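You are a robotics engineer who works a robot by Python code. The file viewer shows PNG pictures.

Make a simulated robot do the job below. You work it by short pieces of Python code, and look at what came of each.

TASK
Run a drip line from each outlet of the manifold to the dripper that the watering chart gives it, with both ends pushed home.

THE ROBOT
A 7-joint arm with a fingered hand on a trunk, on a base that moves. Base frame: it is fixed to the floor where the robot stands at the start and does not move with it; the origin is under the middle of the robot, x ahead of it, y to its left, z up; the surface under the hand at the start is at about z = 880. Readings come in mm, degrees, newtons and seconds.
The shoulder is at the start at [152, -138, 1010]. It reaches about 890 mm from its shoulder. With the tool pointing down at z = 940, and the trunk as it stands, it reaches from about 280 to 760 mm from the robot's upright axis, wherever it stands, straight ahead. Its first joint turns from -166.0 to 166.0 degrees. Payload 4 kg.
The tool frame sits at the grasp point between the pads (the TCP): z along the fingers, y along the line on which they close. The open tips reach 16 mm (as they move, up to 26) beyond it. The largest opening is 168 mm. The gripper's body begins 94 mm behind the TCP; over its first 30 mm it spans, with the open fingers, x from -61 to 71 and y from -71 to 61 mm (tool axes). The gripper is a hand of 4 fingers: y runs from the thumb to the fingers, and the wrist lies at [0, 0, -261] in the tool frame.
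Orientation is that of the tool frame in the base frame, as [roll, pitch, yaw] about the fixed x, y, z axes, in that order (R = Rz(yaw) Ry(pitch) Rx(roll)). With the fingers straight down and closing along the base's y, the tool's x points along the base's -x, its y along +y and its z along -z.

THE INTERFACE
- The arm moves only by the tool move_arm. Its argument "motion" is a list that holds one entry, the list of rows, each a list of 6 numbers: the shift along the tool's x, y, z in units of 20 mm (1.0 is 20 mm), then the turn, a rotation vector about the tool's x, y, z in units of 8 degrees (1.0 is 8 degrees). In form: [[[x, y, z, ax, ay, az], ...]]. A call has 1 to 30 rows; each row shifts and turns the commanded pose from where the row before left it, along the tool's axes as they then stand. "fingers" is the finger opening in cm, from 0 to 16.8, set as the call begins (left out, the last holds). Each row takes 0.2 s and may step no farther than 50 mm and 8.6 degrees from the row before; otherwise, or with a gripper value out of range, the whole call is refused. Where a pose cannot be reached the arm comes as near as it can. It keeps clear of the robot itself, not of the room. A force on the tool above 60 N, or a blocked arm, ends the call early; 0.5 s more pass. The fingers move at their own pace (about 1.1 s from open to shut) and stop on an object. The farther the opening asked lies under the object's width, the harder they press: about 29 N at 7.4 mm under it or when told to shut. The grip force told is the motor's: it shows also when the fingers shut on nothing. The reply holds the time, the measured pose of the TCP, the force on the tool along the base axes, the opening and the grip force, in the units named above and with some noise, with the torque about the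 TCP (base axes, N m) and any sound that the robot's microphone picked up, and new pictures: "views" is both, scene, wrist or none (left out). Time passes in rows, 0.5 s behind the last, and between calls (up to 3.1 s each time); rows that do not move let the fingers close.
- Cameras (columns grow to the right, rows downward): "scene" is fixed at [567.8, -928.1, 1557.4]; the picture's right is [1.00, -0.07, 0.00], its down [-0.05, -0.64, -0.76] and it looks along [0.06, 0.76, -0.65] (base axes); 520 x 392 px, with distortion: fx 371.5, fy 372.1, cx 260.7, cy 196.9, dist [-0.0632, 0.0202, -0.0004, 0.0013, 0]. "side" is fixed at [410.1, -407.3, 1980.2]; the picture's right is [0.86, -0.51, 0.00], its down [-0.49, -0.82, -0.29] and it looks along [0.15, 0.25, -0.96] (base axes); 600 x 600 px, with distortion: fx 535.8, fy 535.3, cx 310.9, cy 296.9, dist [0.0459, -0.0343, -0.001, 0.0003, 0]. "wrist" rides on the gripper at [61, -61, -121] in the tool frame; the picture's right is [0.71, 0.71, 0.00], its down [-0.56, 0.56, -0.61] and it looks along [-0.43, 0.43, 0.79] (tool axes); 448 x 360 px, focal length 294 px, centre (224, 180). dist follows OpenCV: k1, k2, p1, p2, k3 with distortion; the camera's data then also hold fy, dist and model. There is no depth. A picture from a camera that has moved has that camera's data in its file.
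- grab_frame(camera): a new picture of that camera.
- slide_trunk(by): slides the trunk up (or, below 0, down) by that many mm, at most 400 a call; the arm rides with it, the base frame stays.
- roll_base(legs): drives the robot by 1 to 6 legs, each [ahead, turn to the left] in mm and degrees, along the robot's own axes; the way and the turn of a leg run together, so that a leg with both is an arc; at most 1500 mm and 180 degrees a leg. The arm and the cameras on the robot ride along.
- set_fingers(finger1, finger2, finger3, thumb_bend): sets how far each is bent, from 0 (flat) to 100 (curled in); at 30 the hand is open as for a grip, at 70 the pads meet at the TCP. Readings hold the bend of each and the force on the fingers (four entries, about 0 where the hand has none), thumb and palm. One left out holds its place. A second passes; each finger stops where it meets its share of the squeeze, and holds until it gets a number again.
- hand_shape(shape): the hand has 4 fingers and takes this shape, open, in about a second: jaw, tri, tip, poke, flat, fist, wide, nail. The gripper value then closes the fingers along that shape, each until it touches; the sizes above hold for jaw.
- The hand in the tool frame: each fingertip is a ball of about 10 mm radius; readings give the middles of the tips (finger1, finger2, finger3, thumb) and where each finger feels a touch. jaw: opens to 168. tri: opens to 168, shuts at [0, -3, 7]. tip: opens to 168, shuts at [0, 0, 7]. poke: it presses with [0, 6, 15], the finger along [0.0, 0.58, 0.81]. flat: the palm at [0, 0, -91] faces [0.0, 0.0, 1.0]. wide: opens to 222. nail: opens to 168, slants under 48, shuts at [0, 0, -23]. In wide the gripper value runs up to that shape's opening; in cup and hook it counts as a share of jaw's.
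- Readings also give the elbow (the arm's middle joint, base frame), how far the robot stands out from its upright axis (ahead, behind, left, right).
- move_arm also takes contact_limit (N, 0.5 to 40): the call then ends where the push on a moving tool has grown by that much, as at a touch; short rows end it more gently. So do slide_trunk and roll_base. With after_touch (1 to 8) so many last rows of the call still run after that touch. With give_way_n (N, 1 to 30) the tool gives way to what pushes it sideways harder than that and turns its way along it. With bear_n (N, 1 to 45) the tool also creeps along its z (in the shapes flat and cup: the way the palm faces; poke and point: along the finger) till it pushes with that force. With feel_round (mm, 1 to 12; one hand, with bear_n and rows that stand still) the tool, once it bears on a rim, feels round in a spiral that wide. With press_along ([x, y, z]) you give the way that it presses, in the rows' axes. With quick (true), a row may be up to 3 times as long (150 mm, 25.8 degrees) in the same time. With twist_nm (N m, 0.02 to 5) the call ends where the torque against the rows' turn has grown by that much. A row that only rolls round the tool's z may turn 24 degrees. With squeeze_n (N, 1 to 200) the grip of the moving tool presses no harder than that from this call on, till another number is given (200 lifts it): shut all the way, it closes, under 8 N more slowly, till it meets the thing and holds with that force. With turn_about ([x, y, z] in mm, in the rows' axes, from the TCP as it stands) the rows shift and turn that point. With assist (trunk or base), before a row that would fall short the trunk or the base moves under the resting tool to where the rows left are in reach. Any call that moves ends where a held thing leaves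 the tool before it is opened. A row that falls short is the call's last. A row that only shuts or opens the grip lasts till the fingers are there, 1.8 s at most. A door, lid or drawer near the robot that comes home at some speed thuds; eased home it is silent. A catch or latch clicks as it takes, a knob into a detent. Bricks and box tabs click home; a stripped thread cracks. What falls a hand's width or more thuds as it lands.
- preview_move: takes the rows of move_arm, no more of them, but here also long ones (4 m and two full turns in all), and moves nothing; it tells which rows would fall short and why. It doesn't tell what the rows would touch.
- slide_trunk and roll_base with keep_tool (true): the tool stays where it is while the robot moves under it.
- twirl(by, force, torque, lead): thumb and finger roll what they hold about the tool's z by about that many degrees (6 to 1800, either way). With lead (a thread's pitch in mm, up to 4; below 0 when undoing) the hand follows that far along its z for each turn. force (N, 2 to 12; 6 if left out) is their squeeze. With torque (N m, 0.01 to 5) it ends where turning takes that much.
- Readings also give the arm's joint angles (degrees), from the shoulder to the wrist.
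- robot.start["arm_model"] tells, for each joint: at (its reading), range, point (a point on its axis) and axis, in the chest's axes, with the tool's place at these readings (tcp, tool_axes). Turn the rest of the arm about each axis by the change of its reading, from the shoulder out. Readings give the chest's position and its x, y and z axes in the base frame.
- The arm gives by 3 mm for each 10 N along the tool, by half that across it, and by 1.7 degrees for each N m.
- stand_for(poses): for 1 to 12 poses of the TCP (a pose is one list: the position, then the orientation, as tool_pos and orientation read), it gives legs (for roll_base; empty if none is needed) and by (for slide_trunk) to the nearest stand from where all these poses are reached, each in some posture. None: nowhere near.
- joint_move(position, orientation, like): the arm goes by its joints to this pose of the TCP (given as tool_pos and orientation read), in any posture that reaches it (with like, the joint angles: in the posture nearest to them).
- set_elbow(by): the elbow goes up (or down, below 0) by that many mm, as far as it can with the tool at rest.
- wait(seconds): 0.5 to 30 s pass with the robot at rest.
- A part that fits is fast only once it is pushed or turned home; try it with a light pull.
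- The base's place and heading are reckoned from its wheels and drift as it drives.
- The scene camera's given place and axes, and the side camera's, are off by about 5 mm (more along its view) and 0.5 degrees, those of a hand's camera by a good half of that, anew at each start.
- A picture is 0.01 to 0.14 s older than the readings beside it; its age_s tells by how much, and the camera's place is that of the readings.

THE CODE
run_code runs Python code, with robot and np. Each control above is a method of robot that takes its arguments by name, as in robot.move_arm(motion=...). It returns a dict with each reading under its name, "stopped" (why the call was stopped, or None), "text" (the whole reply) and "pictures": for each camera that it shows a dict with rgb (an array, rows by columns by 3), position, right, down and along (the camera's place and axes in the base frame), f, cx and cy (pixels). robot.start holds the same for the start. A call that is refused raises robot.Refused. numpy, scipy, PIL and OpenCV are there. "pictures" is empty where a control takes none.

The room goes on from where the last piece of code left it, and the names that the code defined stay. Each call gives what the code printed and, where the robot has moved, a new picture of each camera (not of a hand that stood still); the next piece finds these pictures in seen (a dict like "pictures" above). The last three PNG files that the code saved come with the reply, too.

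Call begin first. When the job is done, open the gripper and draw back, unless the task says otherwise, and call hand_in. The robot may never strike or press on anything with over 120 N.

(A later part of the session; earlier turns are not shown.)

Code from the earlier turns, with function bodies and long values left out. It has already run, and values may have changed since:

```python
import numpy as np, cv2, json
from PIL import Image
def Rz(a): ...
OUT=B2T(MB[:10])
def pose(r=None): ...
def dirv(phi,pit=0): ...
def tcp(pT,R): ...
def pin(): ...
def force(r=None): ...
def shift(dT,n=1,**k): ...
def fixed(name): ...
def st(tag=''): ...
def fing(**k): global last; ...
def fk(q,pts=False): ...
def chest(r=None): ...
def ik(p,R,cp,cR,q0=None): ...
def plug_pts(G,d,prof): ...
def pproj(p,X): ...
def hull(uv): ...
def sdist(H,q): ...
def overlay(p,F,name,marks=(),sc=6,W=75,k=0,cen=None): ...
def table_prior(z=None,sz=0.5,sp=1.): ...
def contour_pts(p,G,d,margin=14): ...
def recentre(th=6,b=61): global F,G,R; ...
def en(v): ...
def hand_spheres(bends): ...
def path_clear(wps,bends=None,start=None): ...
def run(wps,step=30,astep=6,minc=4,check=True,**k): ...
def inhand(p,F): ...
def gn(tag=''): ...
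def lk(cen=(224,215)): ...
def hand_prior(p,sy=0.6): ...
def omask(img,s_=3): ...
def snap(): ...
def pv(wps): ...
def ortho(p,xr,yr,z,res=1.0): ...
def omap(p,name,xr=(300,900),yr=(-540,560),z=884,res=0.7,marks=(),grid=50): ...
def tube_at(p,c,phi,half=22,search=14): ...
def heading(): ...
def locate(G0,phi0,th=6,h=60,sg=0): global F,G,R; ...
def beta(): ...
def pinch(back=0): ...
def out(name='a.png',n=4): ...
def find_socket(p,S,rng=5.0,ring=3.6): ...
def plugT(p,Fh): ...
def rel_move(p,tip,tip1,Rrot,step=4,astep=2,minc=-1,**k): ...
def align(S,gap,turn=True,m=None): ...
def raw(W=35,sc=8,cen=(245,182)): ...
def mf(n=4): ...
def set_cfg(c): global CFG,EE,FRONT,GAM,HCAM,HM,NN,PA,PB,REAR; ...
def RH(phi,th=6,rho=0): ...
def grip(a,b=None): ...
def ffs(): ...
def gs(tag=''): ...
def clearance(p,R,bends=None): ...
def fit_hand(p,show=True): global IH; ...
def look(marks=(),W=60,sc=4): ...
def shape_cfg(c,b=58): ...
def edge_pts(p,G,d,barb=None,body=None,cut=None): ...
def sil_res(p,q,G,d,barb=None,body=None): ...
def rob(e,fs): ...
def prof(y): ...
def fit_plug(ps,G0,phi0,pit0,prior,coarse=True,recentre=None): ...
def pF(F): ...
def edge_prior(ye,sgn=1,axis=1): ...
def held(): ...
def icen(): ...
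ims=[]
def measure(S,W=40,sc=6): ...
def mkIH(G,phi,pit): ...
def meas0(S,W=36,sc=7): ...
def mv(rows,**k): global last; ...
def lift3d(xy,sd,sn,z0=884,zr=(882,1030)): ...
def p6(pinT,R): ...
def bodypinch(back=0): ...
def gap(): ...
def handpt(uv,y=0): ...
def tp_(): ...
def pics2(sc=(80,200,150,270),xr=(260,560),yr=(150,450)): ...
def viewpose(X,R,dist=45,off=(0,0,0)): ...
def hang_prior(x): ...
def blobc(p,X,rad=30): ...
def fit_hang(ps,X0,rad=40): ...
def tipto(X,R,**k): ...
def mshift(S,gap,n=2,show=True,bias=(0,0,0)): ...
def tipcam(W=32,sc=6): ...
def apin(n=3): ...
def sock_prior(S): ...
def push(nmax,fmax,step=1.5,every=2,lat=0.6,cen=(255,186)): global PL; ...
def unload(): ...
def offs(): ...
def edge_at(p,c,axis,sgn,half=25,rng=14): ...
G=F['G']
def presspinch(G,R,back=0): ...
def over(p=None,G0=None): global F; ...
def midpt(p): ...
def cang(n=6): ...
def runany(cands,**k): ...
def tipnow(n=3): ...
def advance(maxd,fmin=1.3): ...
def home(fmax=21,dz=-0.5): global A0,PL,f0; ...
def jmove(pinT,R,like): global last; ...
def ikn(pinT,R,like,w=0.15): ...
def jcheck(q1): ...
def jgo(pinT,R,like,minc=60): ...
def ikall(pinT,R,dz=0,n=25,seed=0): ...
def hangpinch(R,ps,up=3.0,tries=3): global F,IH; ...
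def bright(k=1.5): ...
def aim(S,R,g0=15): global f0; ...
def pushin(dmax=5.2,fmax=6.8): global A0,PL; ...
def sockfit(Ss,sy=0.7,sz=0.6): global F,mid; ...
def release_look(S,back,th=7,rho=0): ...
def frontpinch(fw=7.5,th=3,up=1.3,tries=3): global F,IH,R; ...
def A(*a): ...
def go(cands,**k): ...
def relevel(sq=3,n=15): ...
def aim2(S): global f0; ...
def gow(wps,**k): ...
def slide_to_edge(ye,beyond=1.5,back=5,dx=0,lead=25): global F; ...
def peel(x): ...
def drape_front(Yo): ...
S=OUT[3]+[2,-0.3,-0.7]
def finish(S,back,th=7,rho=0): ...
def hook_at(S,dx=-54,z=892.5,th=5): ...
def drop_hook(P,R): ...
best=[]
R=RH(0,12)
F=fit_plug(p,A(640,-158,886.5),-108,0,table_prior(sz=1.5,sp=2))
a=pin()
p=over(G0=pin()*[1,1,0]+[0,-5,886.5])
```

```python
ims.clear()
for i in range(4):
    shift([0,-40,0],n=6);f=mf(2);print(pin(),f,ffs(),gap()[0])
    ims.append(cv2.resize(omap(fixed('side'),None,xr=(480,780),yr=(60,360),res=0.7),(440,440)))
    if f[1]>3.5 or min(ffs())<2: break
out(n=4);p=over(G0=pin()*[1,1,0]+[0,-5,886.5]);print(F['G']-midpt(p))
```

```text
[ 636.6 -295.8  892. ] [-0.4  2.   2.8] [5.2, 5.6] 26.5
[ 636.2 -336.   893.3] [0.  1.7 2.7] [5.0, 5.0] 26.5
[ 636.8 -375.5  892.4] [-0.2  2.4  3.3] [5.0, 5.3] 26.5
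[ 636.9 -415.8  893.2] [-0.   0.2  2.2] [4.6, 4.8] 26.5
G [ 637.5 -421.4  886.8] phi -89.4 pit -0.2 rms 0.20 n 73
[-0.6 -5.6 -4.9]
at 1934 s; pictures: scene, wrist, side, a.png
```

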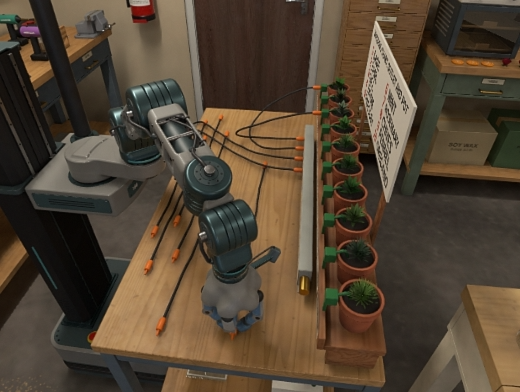

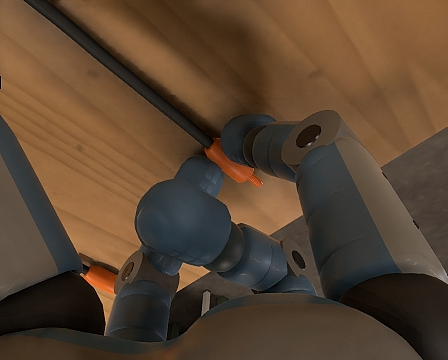

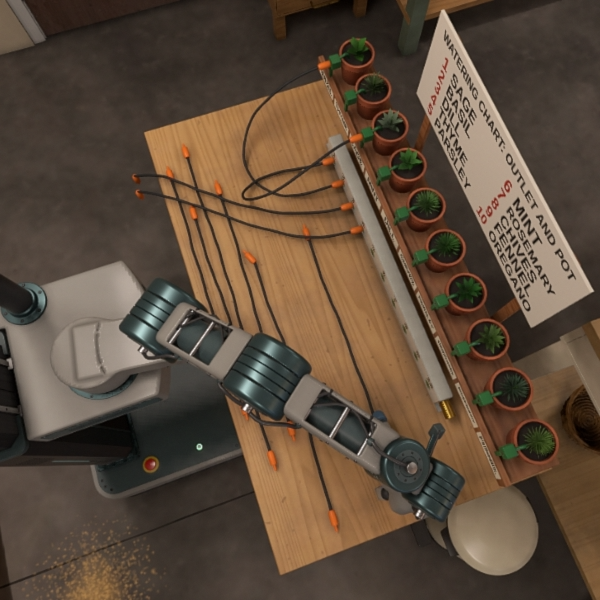

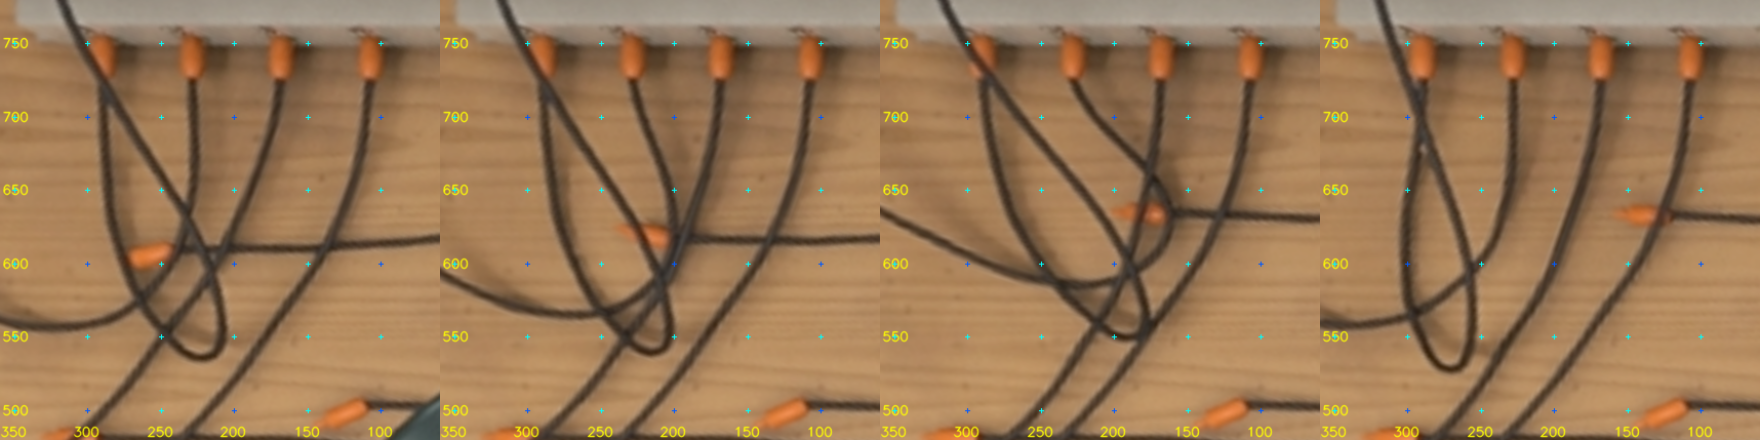

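```python
ims.clear()
shift([0,-470-F['G'][1],0],n=8);print(mf(2));p=over(G0=pin()*[1,1,0]+[0,-5,886.5])
shift([0,-495.5-F['G'][1],0],n=6);p=over(G0=A(F['G'][0],-495.5,886.5));grip(65);over();out(n=3)
```

```text
[-0.2  1.4  2.9]
G [ 635.9 -468.9  886.9] phi -89.1 pit 0.9 rms 0.21 n 69
G [ 637.9 -495.   886.6] phi -89.6 pit -2.9 rms 0.18 n 69
G [ 636.  -495.1  887. ] phi -89.8 pit -0.5 rms 0.18 n 139
at 1940 s; pictures: scene, wrist, side, a.png
```

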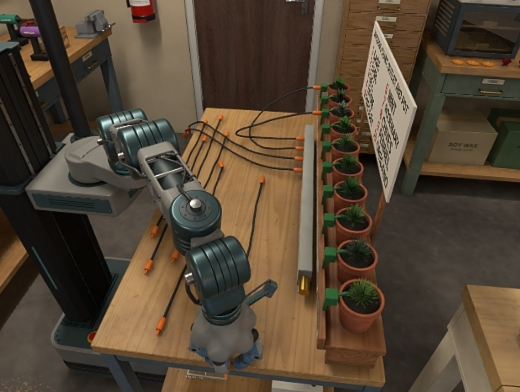

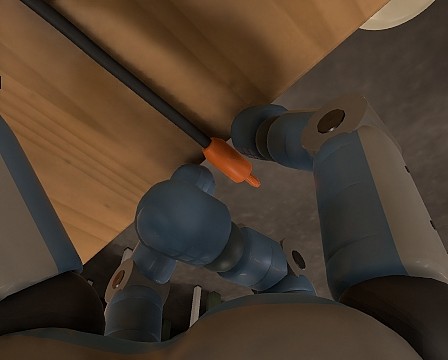

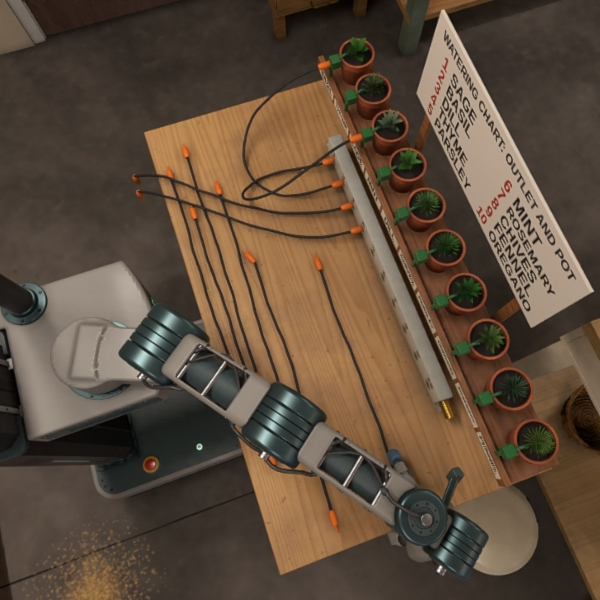

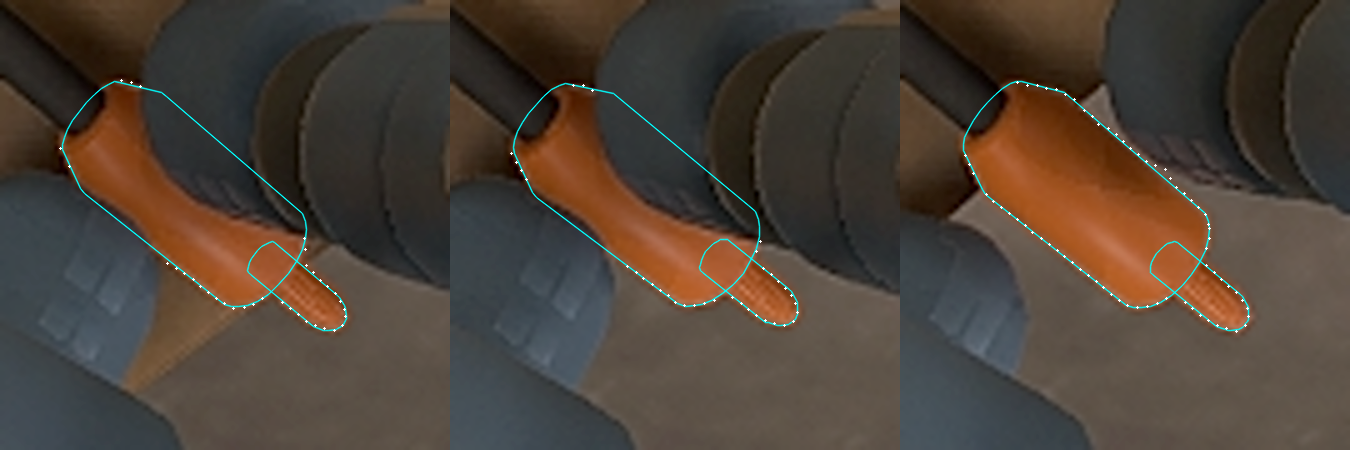

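```python
for P,h in ((A(310,-330,850),-145),(A(315,-300,850),-145),(A(315,300,850),145),(A(310,330,850),145)):
    r=robot.stand_for(poses=[p6(P,RH(h,-70))]);print(P,r['text'].replace('\n',' | ')[:160],ikall(P,RH(h,-70)))
ims.clear();frontpinch(th=5);look();peel(636);out(n=3)
```

```text
[ 310. -330.  850.] legs: [] | by: 0.0 [(23, [82, 35, 61, 112, -61, 60, 68])]
[ 315. -300.  850.] legs: [] | by: 0.0 [(30, [71, 51, 59, 117, -53, 63, 58])]
[315. 300. 850.] legs: [[0.0, -45.0], [-106.1, 0.0], [0.0, 45.0]] | by: 0.0 [(30, [-72, -49, 59, 116, 54, 62, -60])]
[310. 330. 850.] legs: [[0.0, -45.0], [-106.1, 0.0], [0.0, 45.0]] | by: 0.0 [(21, [-83, -33, 62, 111, 63, 59, -69])]
G [ 637.  -496.5  886.4] phi -89.8 pit -0.8 rms 0.15 n 115
shut pin [ 635.8 -505.1  886.3] F [ 0.2 -0.  -0.2] b [69.0, 69.0] ff [10.0, 10.0] tips [13.4 -5.3] [-12.9  -5.3] gap 26.3 touch [[0.2, 7.1, -4.5], [0.3, -6.4, -4.8]] 
   contact [up,fwd] [ 0.9 -0. ]
    hand: tip [18.2  0.1 -5.8] yaw -0.5 pit -4.6 above tips 1.5 rms 0.20 n 97
 pin [ 634.8 -515.   900.4] F [ 0.3  0.2 -0.3] b [69.0, 69.0] ff [9.7, 9.6] tips [13.8 -6.3] [-12.9  -5.3] gap 26.7 touch [[0.1, 6.4, -4.9], [0.4, -6.8, -5.4]] 
    hand: tip [18.2  0.1 -5.6] yaw -0.4 pit -3.7 above tips 1.4 rms 0.20 n 99
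 pin [ 627.8 -300.1 1201. ] F [ 1.2 -0.2 -0.4] b [68.0, 69.0] ff [9.8, 9.7] tips [13.8 -6.3] [-12.9  -5.3] gap 26.7 touch [[0.1, 7.5, -5.7], [0.1, -6.0, -5.4]] 
 pin [ 560.2   23.4 1500.7] F [-0.4  0.1  0.2] b [68.0, 69.0] ff [9.7, 9.7] tips [13.8 -6.3] [-12.9  -5.3] gap 26.7 touch [[0.5, 7.7, -5.1], [0.6, -5.8, -4.5]] 
 pin [ 560.2   23.4 1500.7] F [-0.4  0.1  0.2] bend [68.0, 100.0, 69.0, 0.0] ff [9.7, 0.0, 9.7, 0.0, 0.0, 0.0] j [13, -10, -27, 49, -52, 86, 51] chest 1088.3  
    hand: tip [18.8  0.3 -5. ] yaw -0.1 pit -1.0 above tips 1.2 rms 0.26 n 62
at 1961 s; pictures: scene, wrist, side, a.png
```

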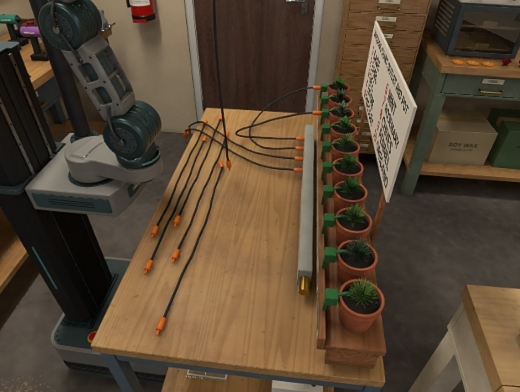

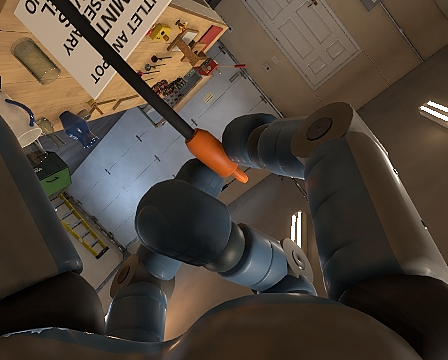

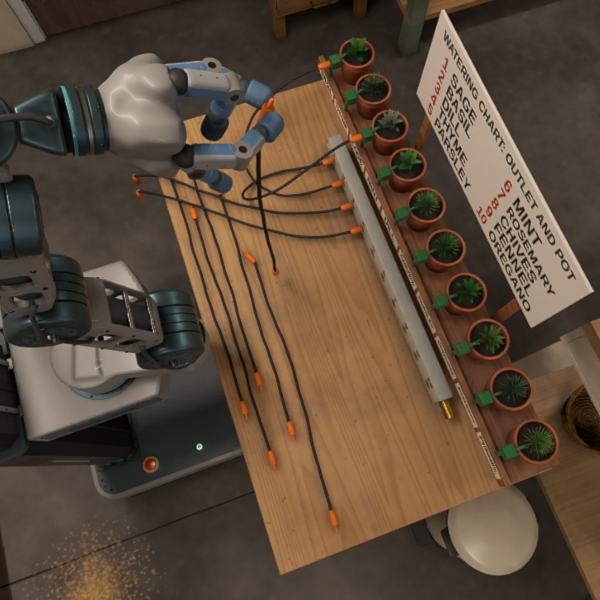

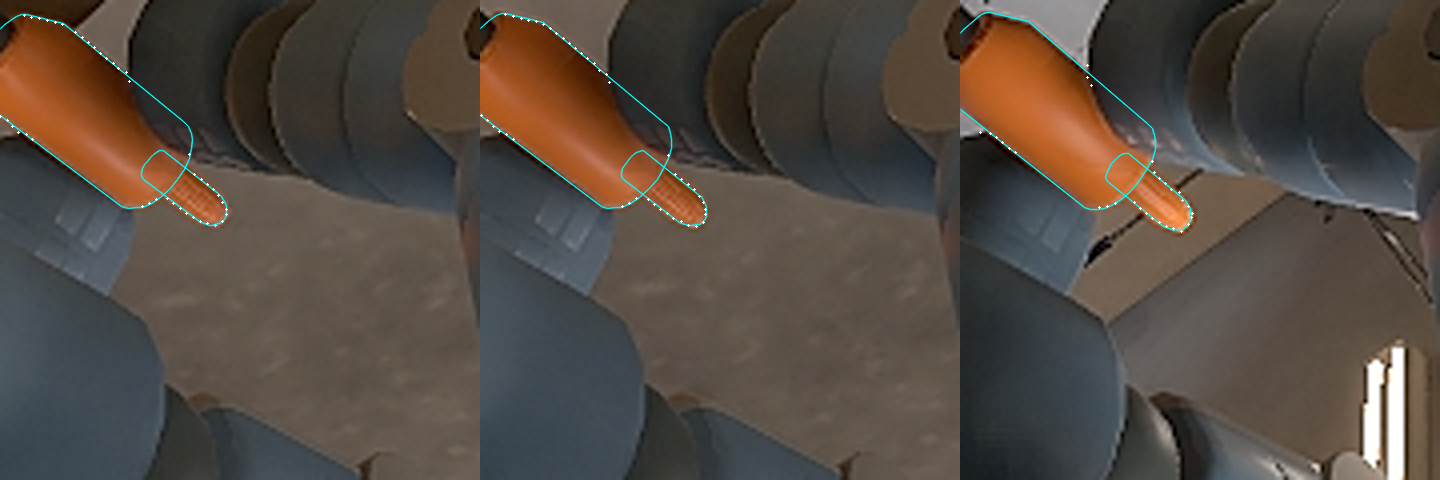

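```python
def drape_front(Yo,Yh=360):
    go([(A(470,Yh-160,1495),RH(35,70)),(A(350,Yh,1490),RH(70,70))],step=20);robot.wait(seconds=2)
    go([[(A(360,Yh+15,1320),RH(62,t))] for t in (50,56)],step=15);st()
    go([[(A(440,Yh-70,1240),RH(h,t)),(A(510,Yo+60,1120),RH(-20,t-14))] for h,t in ((25,42),(35,42),(35,50))],step=15);st()
    go([[(A(590,Yo-5,1000),RH(-15,t)),(A(660,Yo-5,935),RH(-5,10)),(A(700,Yo,907),RH(0,7))] for t in (20,26)],step=15);gs();st();look()
ims.clear();drape_front(OUT[4][1],335);raw(150,2,(224,180));out()
```

```text
pin [ 360.7  350.4 1320.5] F [-0.6  0.9  0. ] bend [68.0, 100.0, 69.0, 0.0] ff [9.7, 0.1, 9.7, 0.0, 0.0, 0.0] j [-39, 2, -41, 91, -69, 70, 51] chest 1088.5  
 pin [ 511.1  100.4 1120.5] F [-0.2  0.3  0.3] bend [68.0, 100.0, 69.0, 0.0] ff [9.8, 0.0, 9.7, 0.1, 0.1, 0.1] j [-61, 45, -37, 127, 35, 62, 0] chest 1088.4  
 pin [698.5  38.1 905. ] F [ 0.3 -0.9  0.5] b [68.0, 69.0] ff [9.8, 9.7] tips [13.8 -6.3] [-12.9  -5.3] gap 26.7 touch [[0.6, 6.8, -4.6], [0.2, -6.4, -4.9]] 
 pin [698.5  38.1 905. ] F [ 0.3 -0.9  0.5] bend [68.0, 100.0, 69.0, 0.0] ff [9.8, 0.0, 9.7, 0.0, 0.1, 0.1] j [-21, 25, 16, 115, -1, 42, -3] chest 1088.4  
    hand: tip [19.6 -0.2 -5.3] yaw -0.7 pit 1.5 above tips 0.0 rms 0.19 n 104
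at 1987 s; pictures: scene, wrist, side, a.png
```

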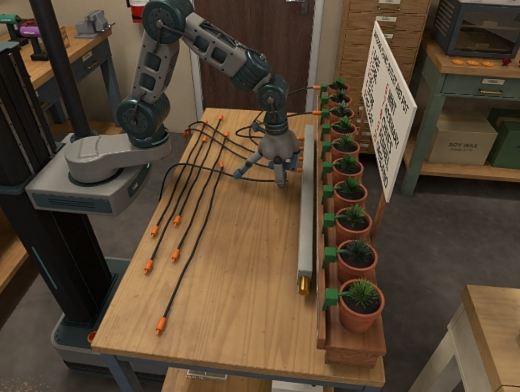

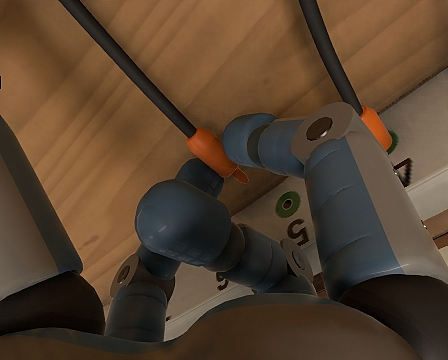

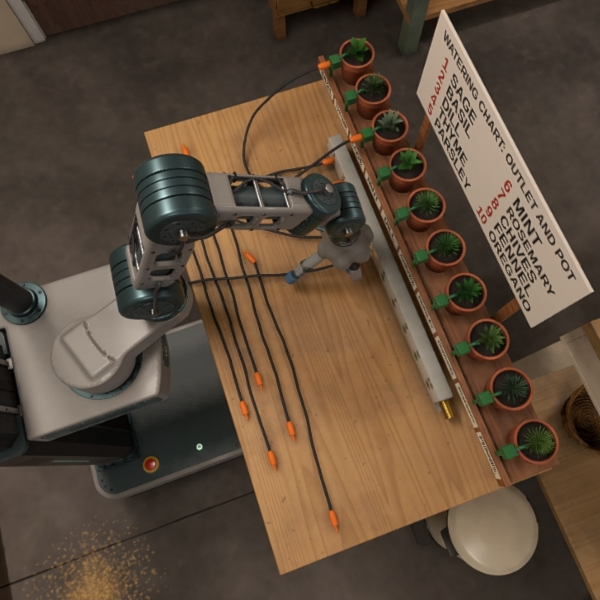

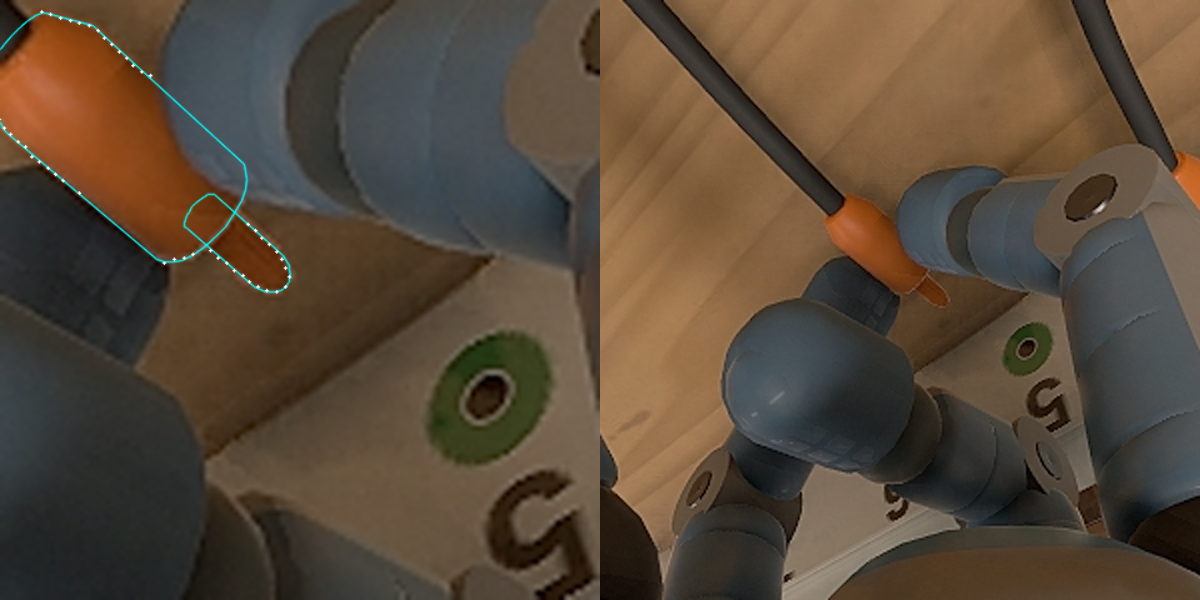

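```python
def plug_outlet(i,th=4.5,rho=0):
    global S,R
    S=OUT[i]+[2,-0.3,-0.7];R=RH(0,th,rho)
    go([tipto(S+[-20,0,1],R),tipto(S+[-9,0,0],R)],step=6,minc=0,contact_limit=3);look();ok,dx=aim2(S)
    if not 2.5<dx<7: raise RuntimeError('not in the hole? %.1f'%dx)
    return finish(S,18,rho=rho)
ims.clear()
try: ok=plug_outlet(4)
finally: bright();ims[:]=[ims[i] for i in (3,5,-2,-1) if i<len(ims)];out(n=4)
```

```text
hand: tip [19.6  0.  -4.9] yaw -0.5 pit 1.7 above tips 0.3 rms 0.24 n 97
   tip-socket [-8.9  1.7  0.9] yaw -0.5 pit 6.1 S-model [ 0.   0.4 -0.4] score 28
   tip-socket [-5.6 -0.7 -0.5] yaw -0.5 pit 6.0 S-model [ 0.   0.7 -1. ] score 22
touch False [-0.9 -0.2 -1.2] tip-S [ 4.5 -0.5  1.2]
  in [0.3 0.1 0.3] F [-2.6 -0.3 -1.3] 25.0
  in [ 0.8 -0.2 -0.6] F [-4.   0.7 -0.8] 25.0
  in [ 2.3  0.3 -0.1] F [-3.9 -0.5 -1.2] 25.0
  in [ 2.8  0.3 -0.1] F [-5.  -0.1 -0.5] 25.0
  in [ 4.1  1.3 -2.8] F [-7.2 -0.8 -0.1] 25.0
G [736.9  39.1 903.6] phi -1.4 pit 0.4 rms 0.30 n 107
G-mid [10.   0.4 -0.2]
T pin [718.7  39.1 901.4] F [-0.3  0.1  0.2] b [69.0, 70.0] ff [2.7, 3.4] tips [11.8 -5.8] [-10.7  -5.3] gap 22.5 touch [[4.7, 5.3, -5.6], [3.7, -3.7, -6.6]] 
   0 [ 0.2  0.1 -0.2] F [-1.8 -0.4  0.3] 22.5
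   1 [ 0.9 -0.7 -0. ] F [-6.  -0.2 -0.1] 22.5
   2 [ 1.5 -0.1 -0.8] F [-8.3  0.2  0. ] 21.3
   3 [3.  1.  0.3] F [-10.7   0.   -0.1] 21.3
   >> heard: snap
   4 [ 6.6 -0.8  0.3] F [-8.7 -0.3 -0.2] 21.3
   5 [ 5.3 -1.   1.3] F [-11.1  -0.4  -0. ] 21.3
   6 [ 6.9 -2.3 -0.9] F [-14.8  -1.5   1. ] 21.3
unloaded [-0.9 -0.5 -0.2]
SNAPPED
at 2056 s; pictures: scene, wrist, side, a.png
```

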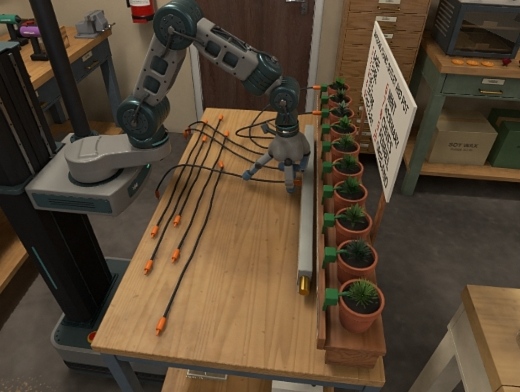

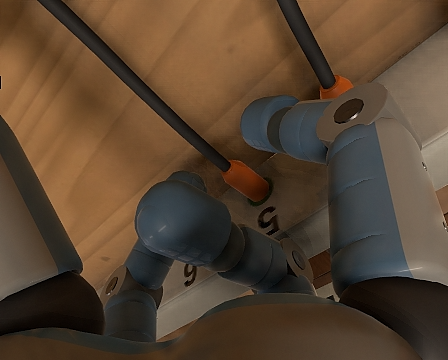

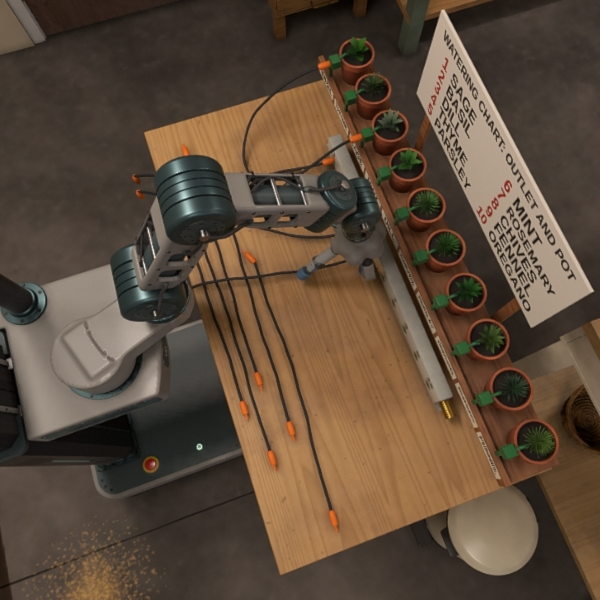

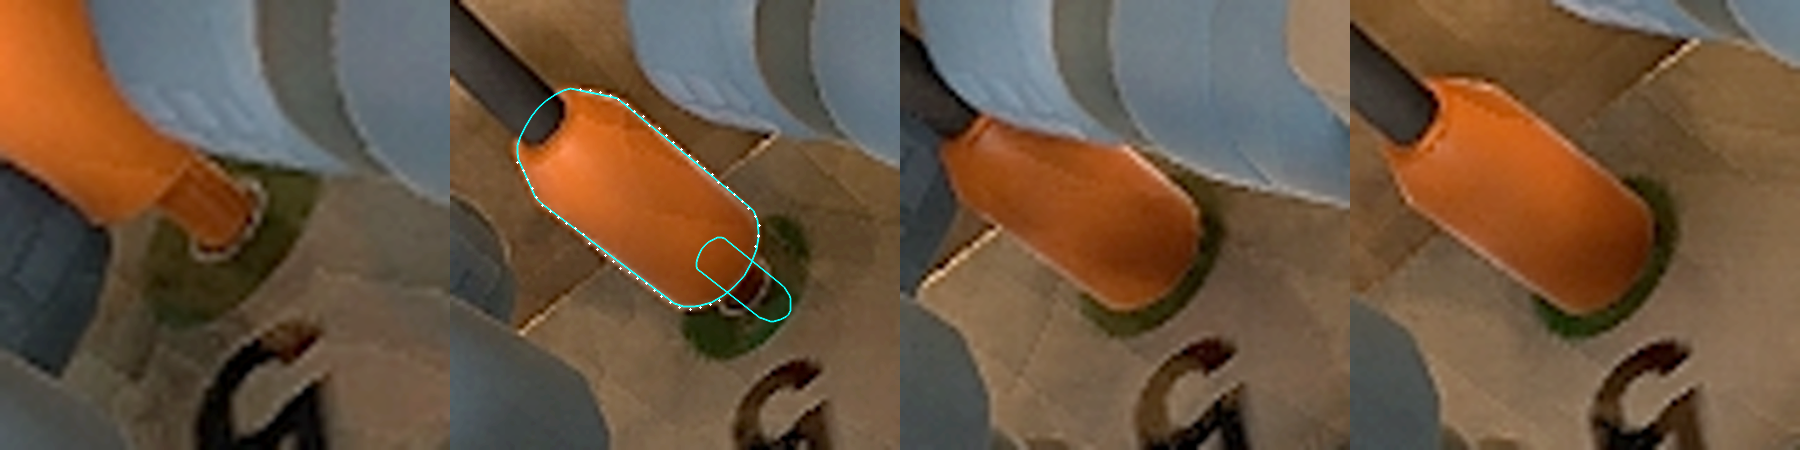

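```python
def retreat():
    R=pose()[1];shift(-R[:,2]*30+[-14,0,0],n=4,contact_limit=3)
retreat();a=pin()
go([(a+[-30,0,70],RH(0,7)),(A(560,-250,1030),RH(-60,3)),(A(487,-432,990),RH(-90,0))],step=35);st()
omap(fixed('side'),'b.png');pics2(sc=(100,240,130,270),xr=(260,620),yr=(-60,300))
ims.clear();locate((489,-432),-95,th=0,h=55);st();print('edge',edge_at(snap(),[G[0],-492],1,-1))
```

```text
pin [ 487.8 -433.   990. ] F [-0.3  0.1 -0.5] bend [62.0, 100.0, 62.0, 0.0] ff [0.1, 0.0, 0.0, 0.0, 0.0, 0.0] j [23, 43, 20, 90, -1, 70, 25] chest 1090.4  
G [ 490.9 -432.8  884.9] phi -93.3 pit -0.3 rms 0.22 n 84
G [ 491.6 -432.4  886.1] phi -94.1 pit -0.9 rms 0.25 n 126
 pin [ 493.4 -433.3  908.9] F [-0.2 -0.2 -0.1] bend [64.0, 100.0, 64.0, 0.0] ff [0.1, 0.0, 0.0, 0.1, 0.0, 0.0] j [21, 44, 27, 96, 0, 56, 28] chest 1090.4  
edge (-493.37, 18, 0.10393492741038726)
at 2071 s; pictures: scene, wrist, side, b.png, a.png
```

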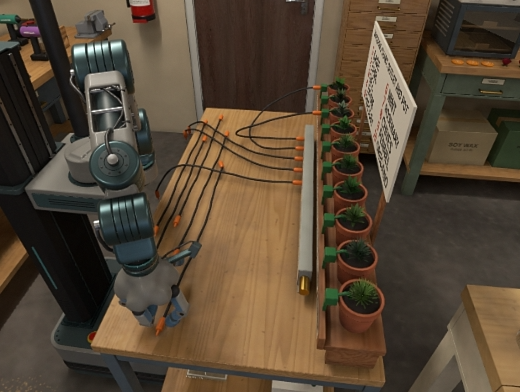

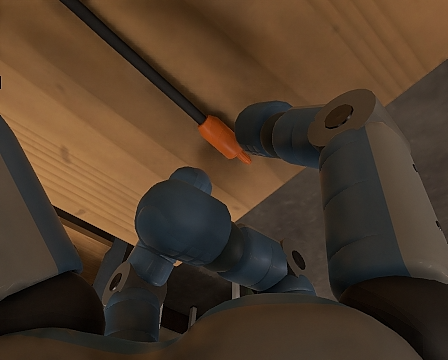

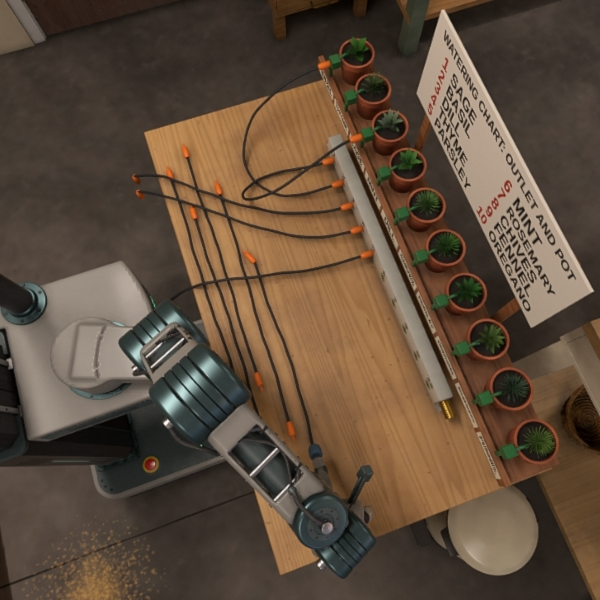

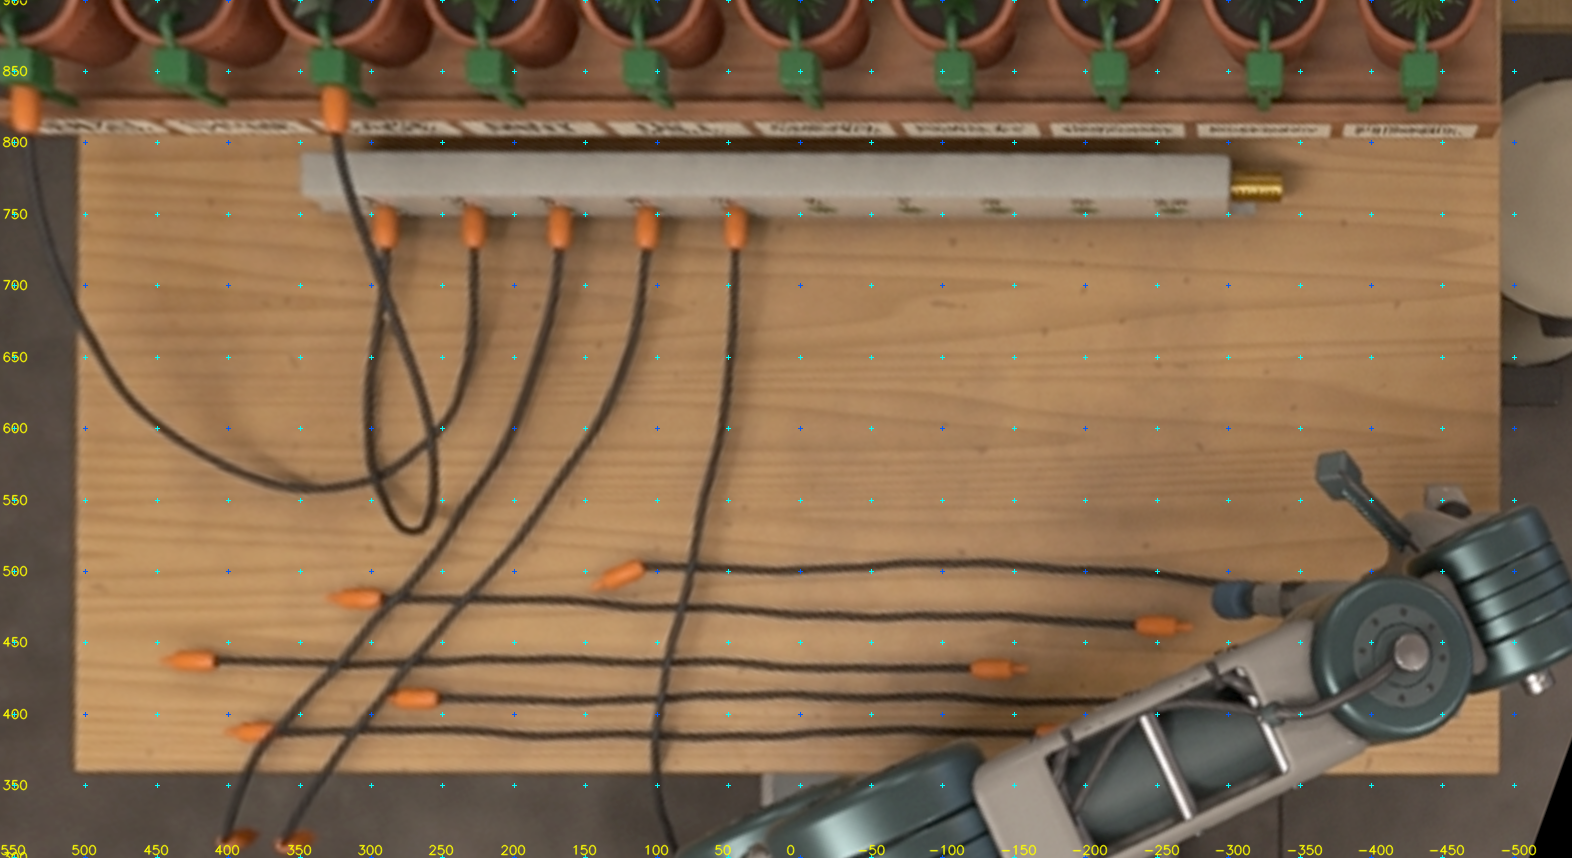

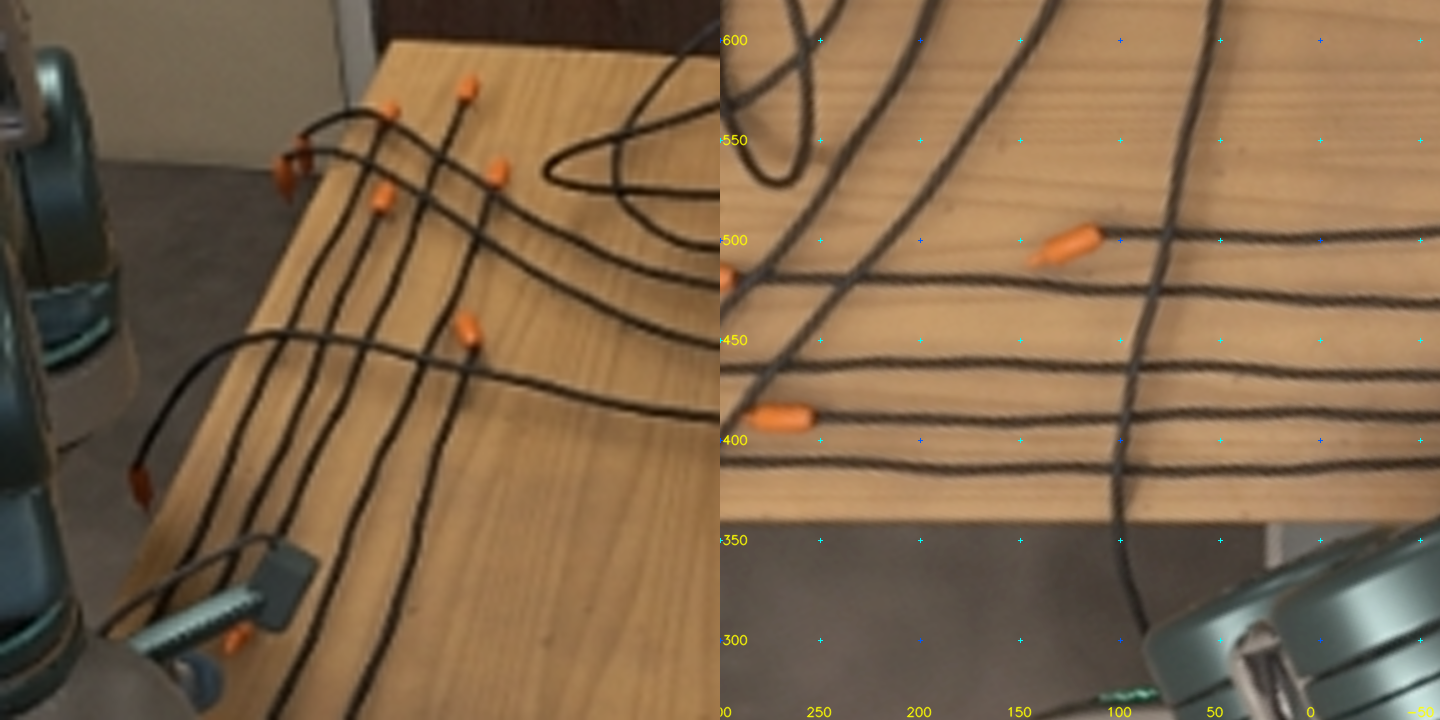

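```python
ims.clear();slide_to_edge(-493.4,beyond=1.5,dx=-3)
if F['rms']<0.5 and abs(F['G'][1]+494.9)<2 and abs(F['pit'])<4:
    frontpinch(th=5);look();shift([0,-10,0],n=3);shift([0,0,15],n=3);shift([0,-50,0],n=6);gs();look()
    pics2(sc=(100,240,130,270),xr=(260,620),yr=(-60,300));Image.open('a.png').save('b.png')
out(n=4)
```

```text
held pin [ 491.7 -429.2  891.9] F [0.2 0.3 2.1] b [68.0, 68.0] ff [4.9, 5.0] tips [13.1 -6.3] [-13.7  -7.8] gap 26.8 touch [[-0.4, 6.1, -10.8], [0.4, -7.4, -10.3]] 
slid pin [ 488.  -466.5  892.5] F [-0.1  0.1  1.2] b [68.0, 68.0] ff [5.1, 5.4] tips [13.1 -6.3] [-13.7  -7.8] gap 26.8 touch [[0.5, 6.2, -9.9], [-0.1, -6.4, -10.0]] 
G [ 487.4 -471.3  886.8] phi -93.8 pit 0.1 rms 0.25 n 73
edge None
G [ 486.8 -491.8  886.9] phi -93.4 pit 1.6 rms 0.20 n 72
G [ 488.  -491.8  886.9] phi -94.1 pit -0.4 rms 0.23 n 138
at 2086 s; pictures: scene, wrist, side, a.png
```

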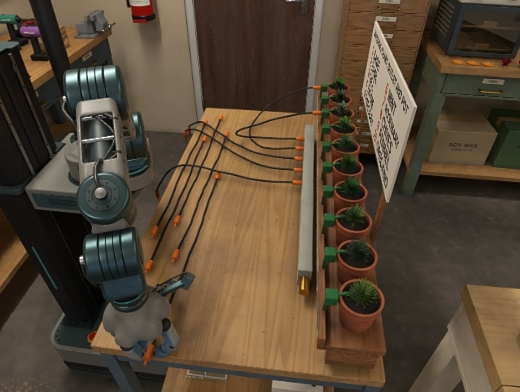

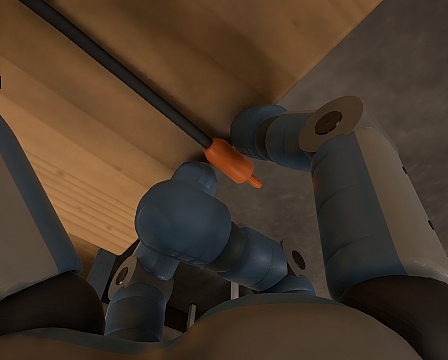

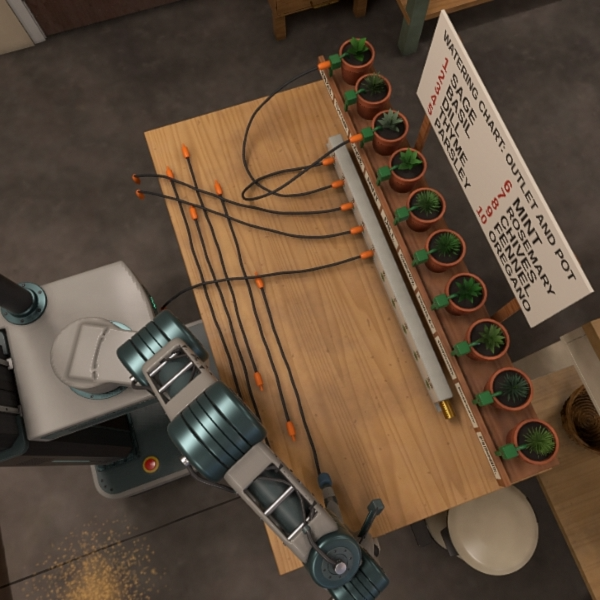

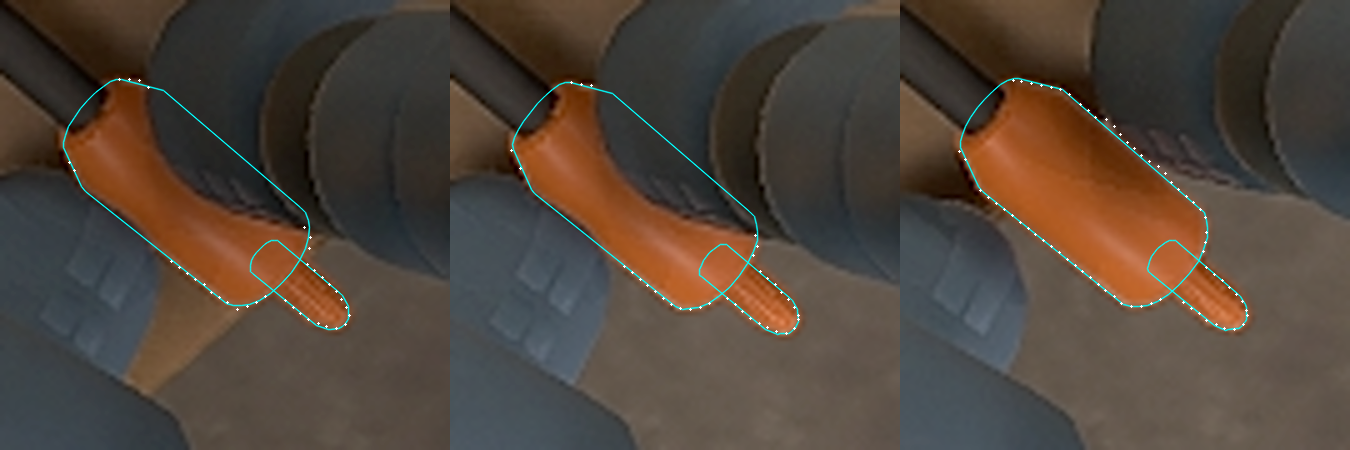

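```python
def trim_edge(yt):
    for i in range(3):
        e=yt-F['G'][1]
        if e>-1.0: break
        grip(67);grip(69);shift([0,e-0.7,0],n=4);grip(65);over(G0=F['G']+[0,e,0])
ims.clear();trim_edge(-494.9)
assert F['rms']<0.5 and abs(F['G'][1]+494.9)<2.5 and abs(F['pit'])<4
frontpinch(th=5);look();shift([0,-30,0],n=5);peel(500);out(n=3)
```

```text
G [ 488.6 -496.5  887.1] phi -93.2 pit 0.1 rms 0.27 n 144
G [ 488.1 -497.1  886.9] phi -92.7 pit 1.1 rms 0.24 n 134
shut pin [ 488.4 -504.   885.6] F [-0.1 -0.1  0.3] b [69.0, 69.0] ff [10.0, 10.0] tips [12.8 -5.5] [-13.3  -4.6] gap 26.1 touch [[-0.2, 6.9, -5.5], [-0.3, -6.9, -4.2]] 
   contact [up,fwd] [ 0.5 -0.1]
    hand: tip [19.2 -0.4 -4.6] yaw -0.3 pit -4.4 above tips 1.9 rms 0.24 n 98
 pin [ 489.9 -543.8  900.4] F [ 0.4  0.4 -0.2] b [69.0, 69.0] ff [10.1, 10.0] tips [12.8 -5.5] [-13.3  -4.6] gap 26.1 touch [[0.2, 7.1, -5.2], [-0.3, -7.7, -3.9]] 
    hand: tip [19.1 -0.2 -4.1] yaw -0.1 pit -3.4 above tips 2.1 rms 0.23 n 99
 pin [ 493.7 -297.9 1201. ] F [0.3 1.  0.2] b [69.0, 69.0] ff [10.2, 10.0] tips [12.8 -5.5] [-13.3  -4.6] gap 26.1 touch [[0.2, 6.8, -4.8], [0.3, -6.8, -4.5]] 
 pin [ 557.8   18.9 1501. ] F [ 0.1  0.2 -0.5] b [69.0, 69.0] ff [10.1, 10.0] tips [12.8 -5.5] [-13.3  -4.6] gap 26.1 touch [[-0.5, 7.1, -3.7], [-0.1, -6.8, -3.6]] 
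 pin [ 557.8   18.9 1501. ] F [ 0.1  0.2 -0.5] bend [69.0, 100.0, 69.0, 0.0] ff [10.1, 0.0, 10.0, 0.0, 0.0, 0.0] j [14, -12, -26, 48, -51, 87, 50] chest 1090.0  
    hand: tip [19.9 -0.4 -3.4] yaw -0.1 pit -1.5 above tips 2.2 rms 0.27 n 68
at 2113 s; pictures: scene, wrist, side, a.png
```

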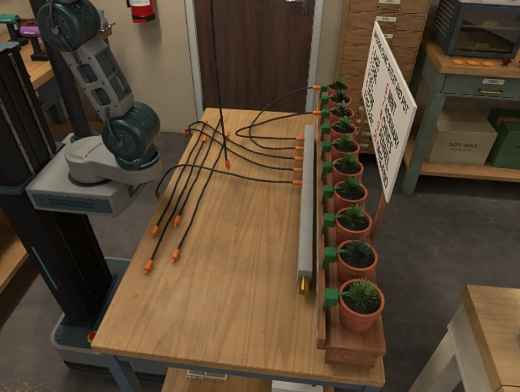

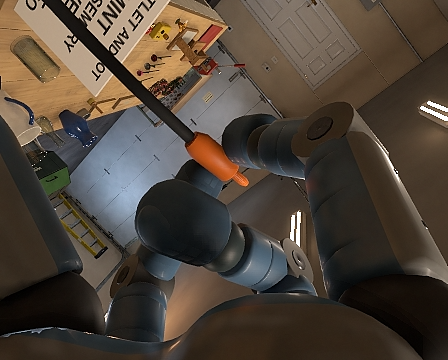

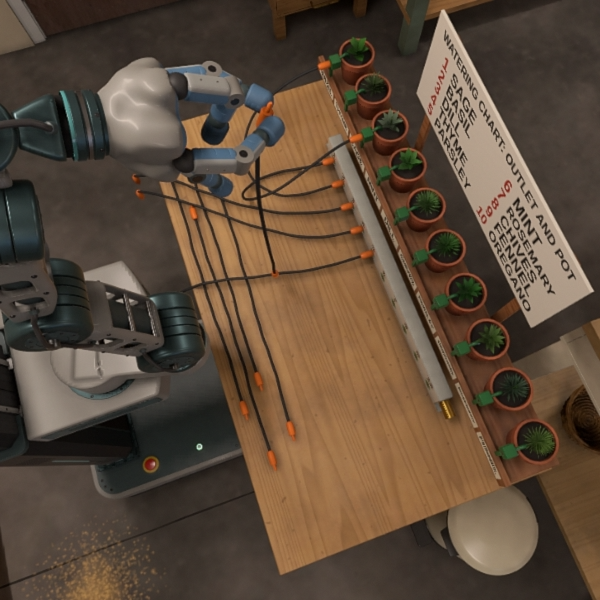

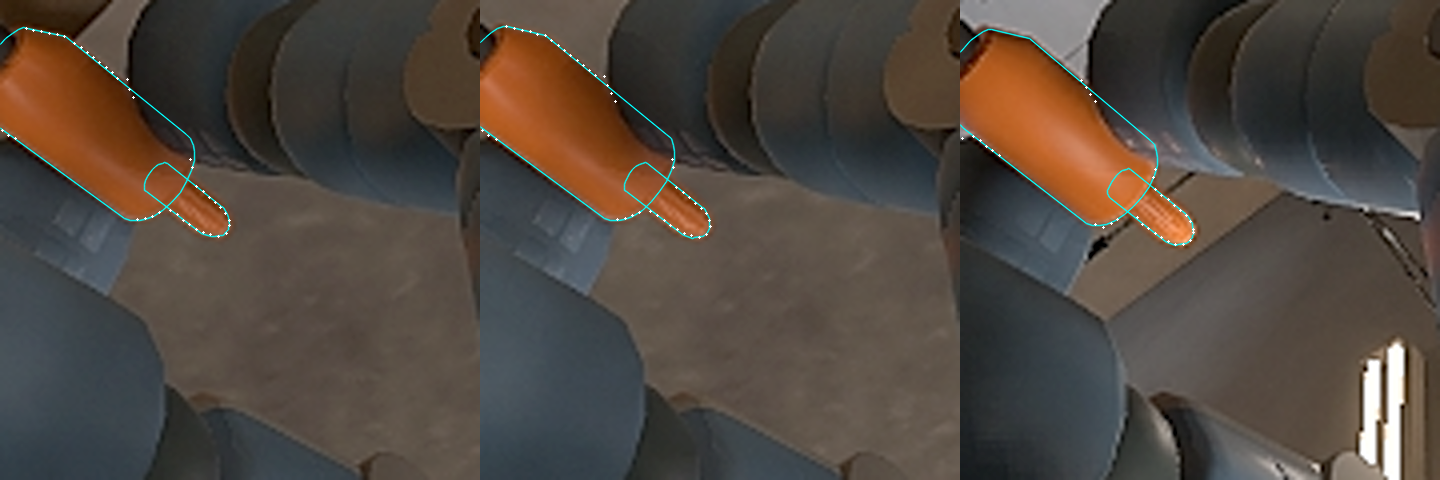

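```python
def drape_front_R(Yo,Yh=-340):
    go([(A(470,Yh+160,1495),RH(-35,70)),(A(350,Yh,1490),RH(-70,70))],step=20);robot.wait(seconds=2)
    go([[(A(360,Yh-15,1320),RH(-62,t))] for t in (50,56)],step=15);st()
    go([[(A(440,Yh+70,1240),RH(h,t)),(A(510,Yo-60,1120),RH(h2,t-14))] for h,t,h2 in ((-25,42,15),(-35,42,5),(-35,50,0))],step=15);st()
    go([[(A(590,Yo,1000),RH(8,t)),(A(660,Yo,935),RH(3,10)),(A(700,Yo,907),RH(0,7))] for t in (20,26)],step=15);gs();st();look()
Yo=OUT[5][1];Yh=-340
print(pv([(A(470,Yh+160,1495),RH(-35,70)),(A(350,Yh,1490),RH(-70,70)),(A(360,Yh-15,1320),RH(-62,50)),(A(440,Yh+70,1240),RH(-25,42)),(A(510,Yo-60,1120),RH(15,28)),(A(590,Yo,1000),RH(8,20)),(A(700,Yo,907),RH(0,7))]))
ims.clear();drape_front_R(Yo);raw(150,2,(224,180));out()
```

```text
('every row is in reach', (20.6, 'f2', 'manifold'))
 pin [ 359.  -355.5 1319.2] F [-0.5  0.1 -0.5] bend [69.0, 100.0, 69.0, 0.0] ff [9.9, 0.0, 10.0, 0.1, 0.1, 0.0] j [80, 7, -42, 92, -69, 69, 51] chest 1091.6  
 pin [ 507.5  -80.6 1120.3] F [-0.7  0.2 -0.7] bend [69.0, 100.0, 69.0, 0.0] ff [9.7, 0.0, 9.8, 0.0, 0.1, 0.1] j [44, -8, -45, 130, -60, 65, 10] chest 1090.5  
 pin [699.  -20.7 906. ] F [-0.  -0.3 -0.2] b [69.0, 69.0] ff [9.0, 9.5] tips [12.8 -5.5] [-13.3  -4.6] gap 26.1 touch [[-0.1, 5.7, -2.6], [0.4, -6.9, -3.4]] 
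 pin [699.  -20.7 906. ] F [-0.  -0.3 -0.2] bend [69.0, 100.0, 69.0, 0.0] ff [9.0, 0.0, 9.5, 0.0, 0.0, 0.1] j [-3, 7, 14, 117, -1, 42, -4] chest 1090.5  
    hand: tip [19.6 -0.1 -0.2] yaw 1.1 pit 1.7 above tips 4.3 rms 0.22 n 96
at 2139 s; pictures: scene, wrist, side, a.png
```

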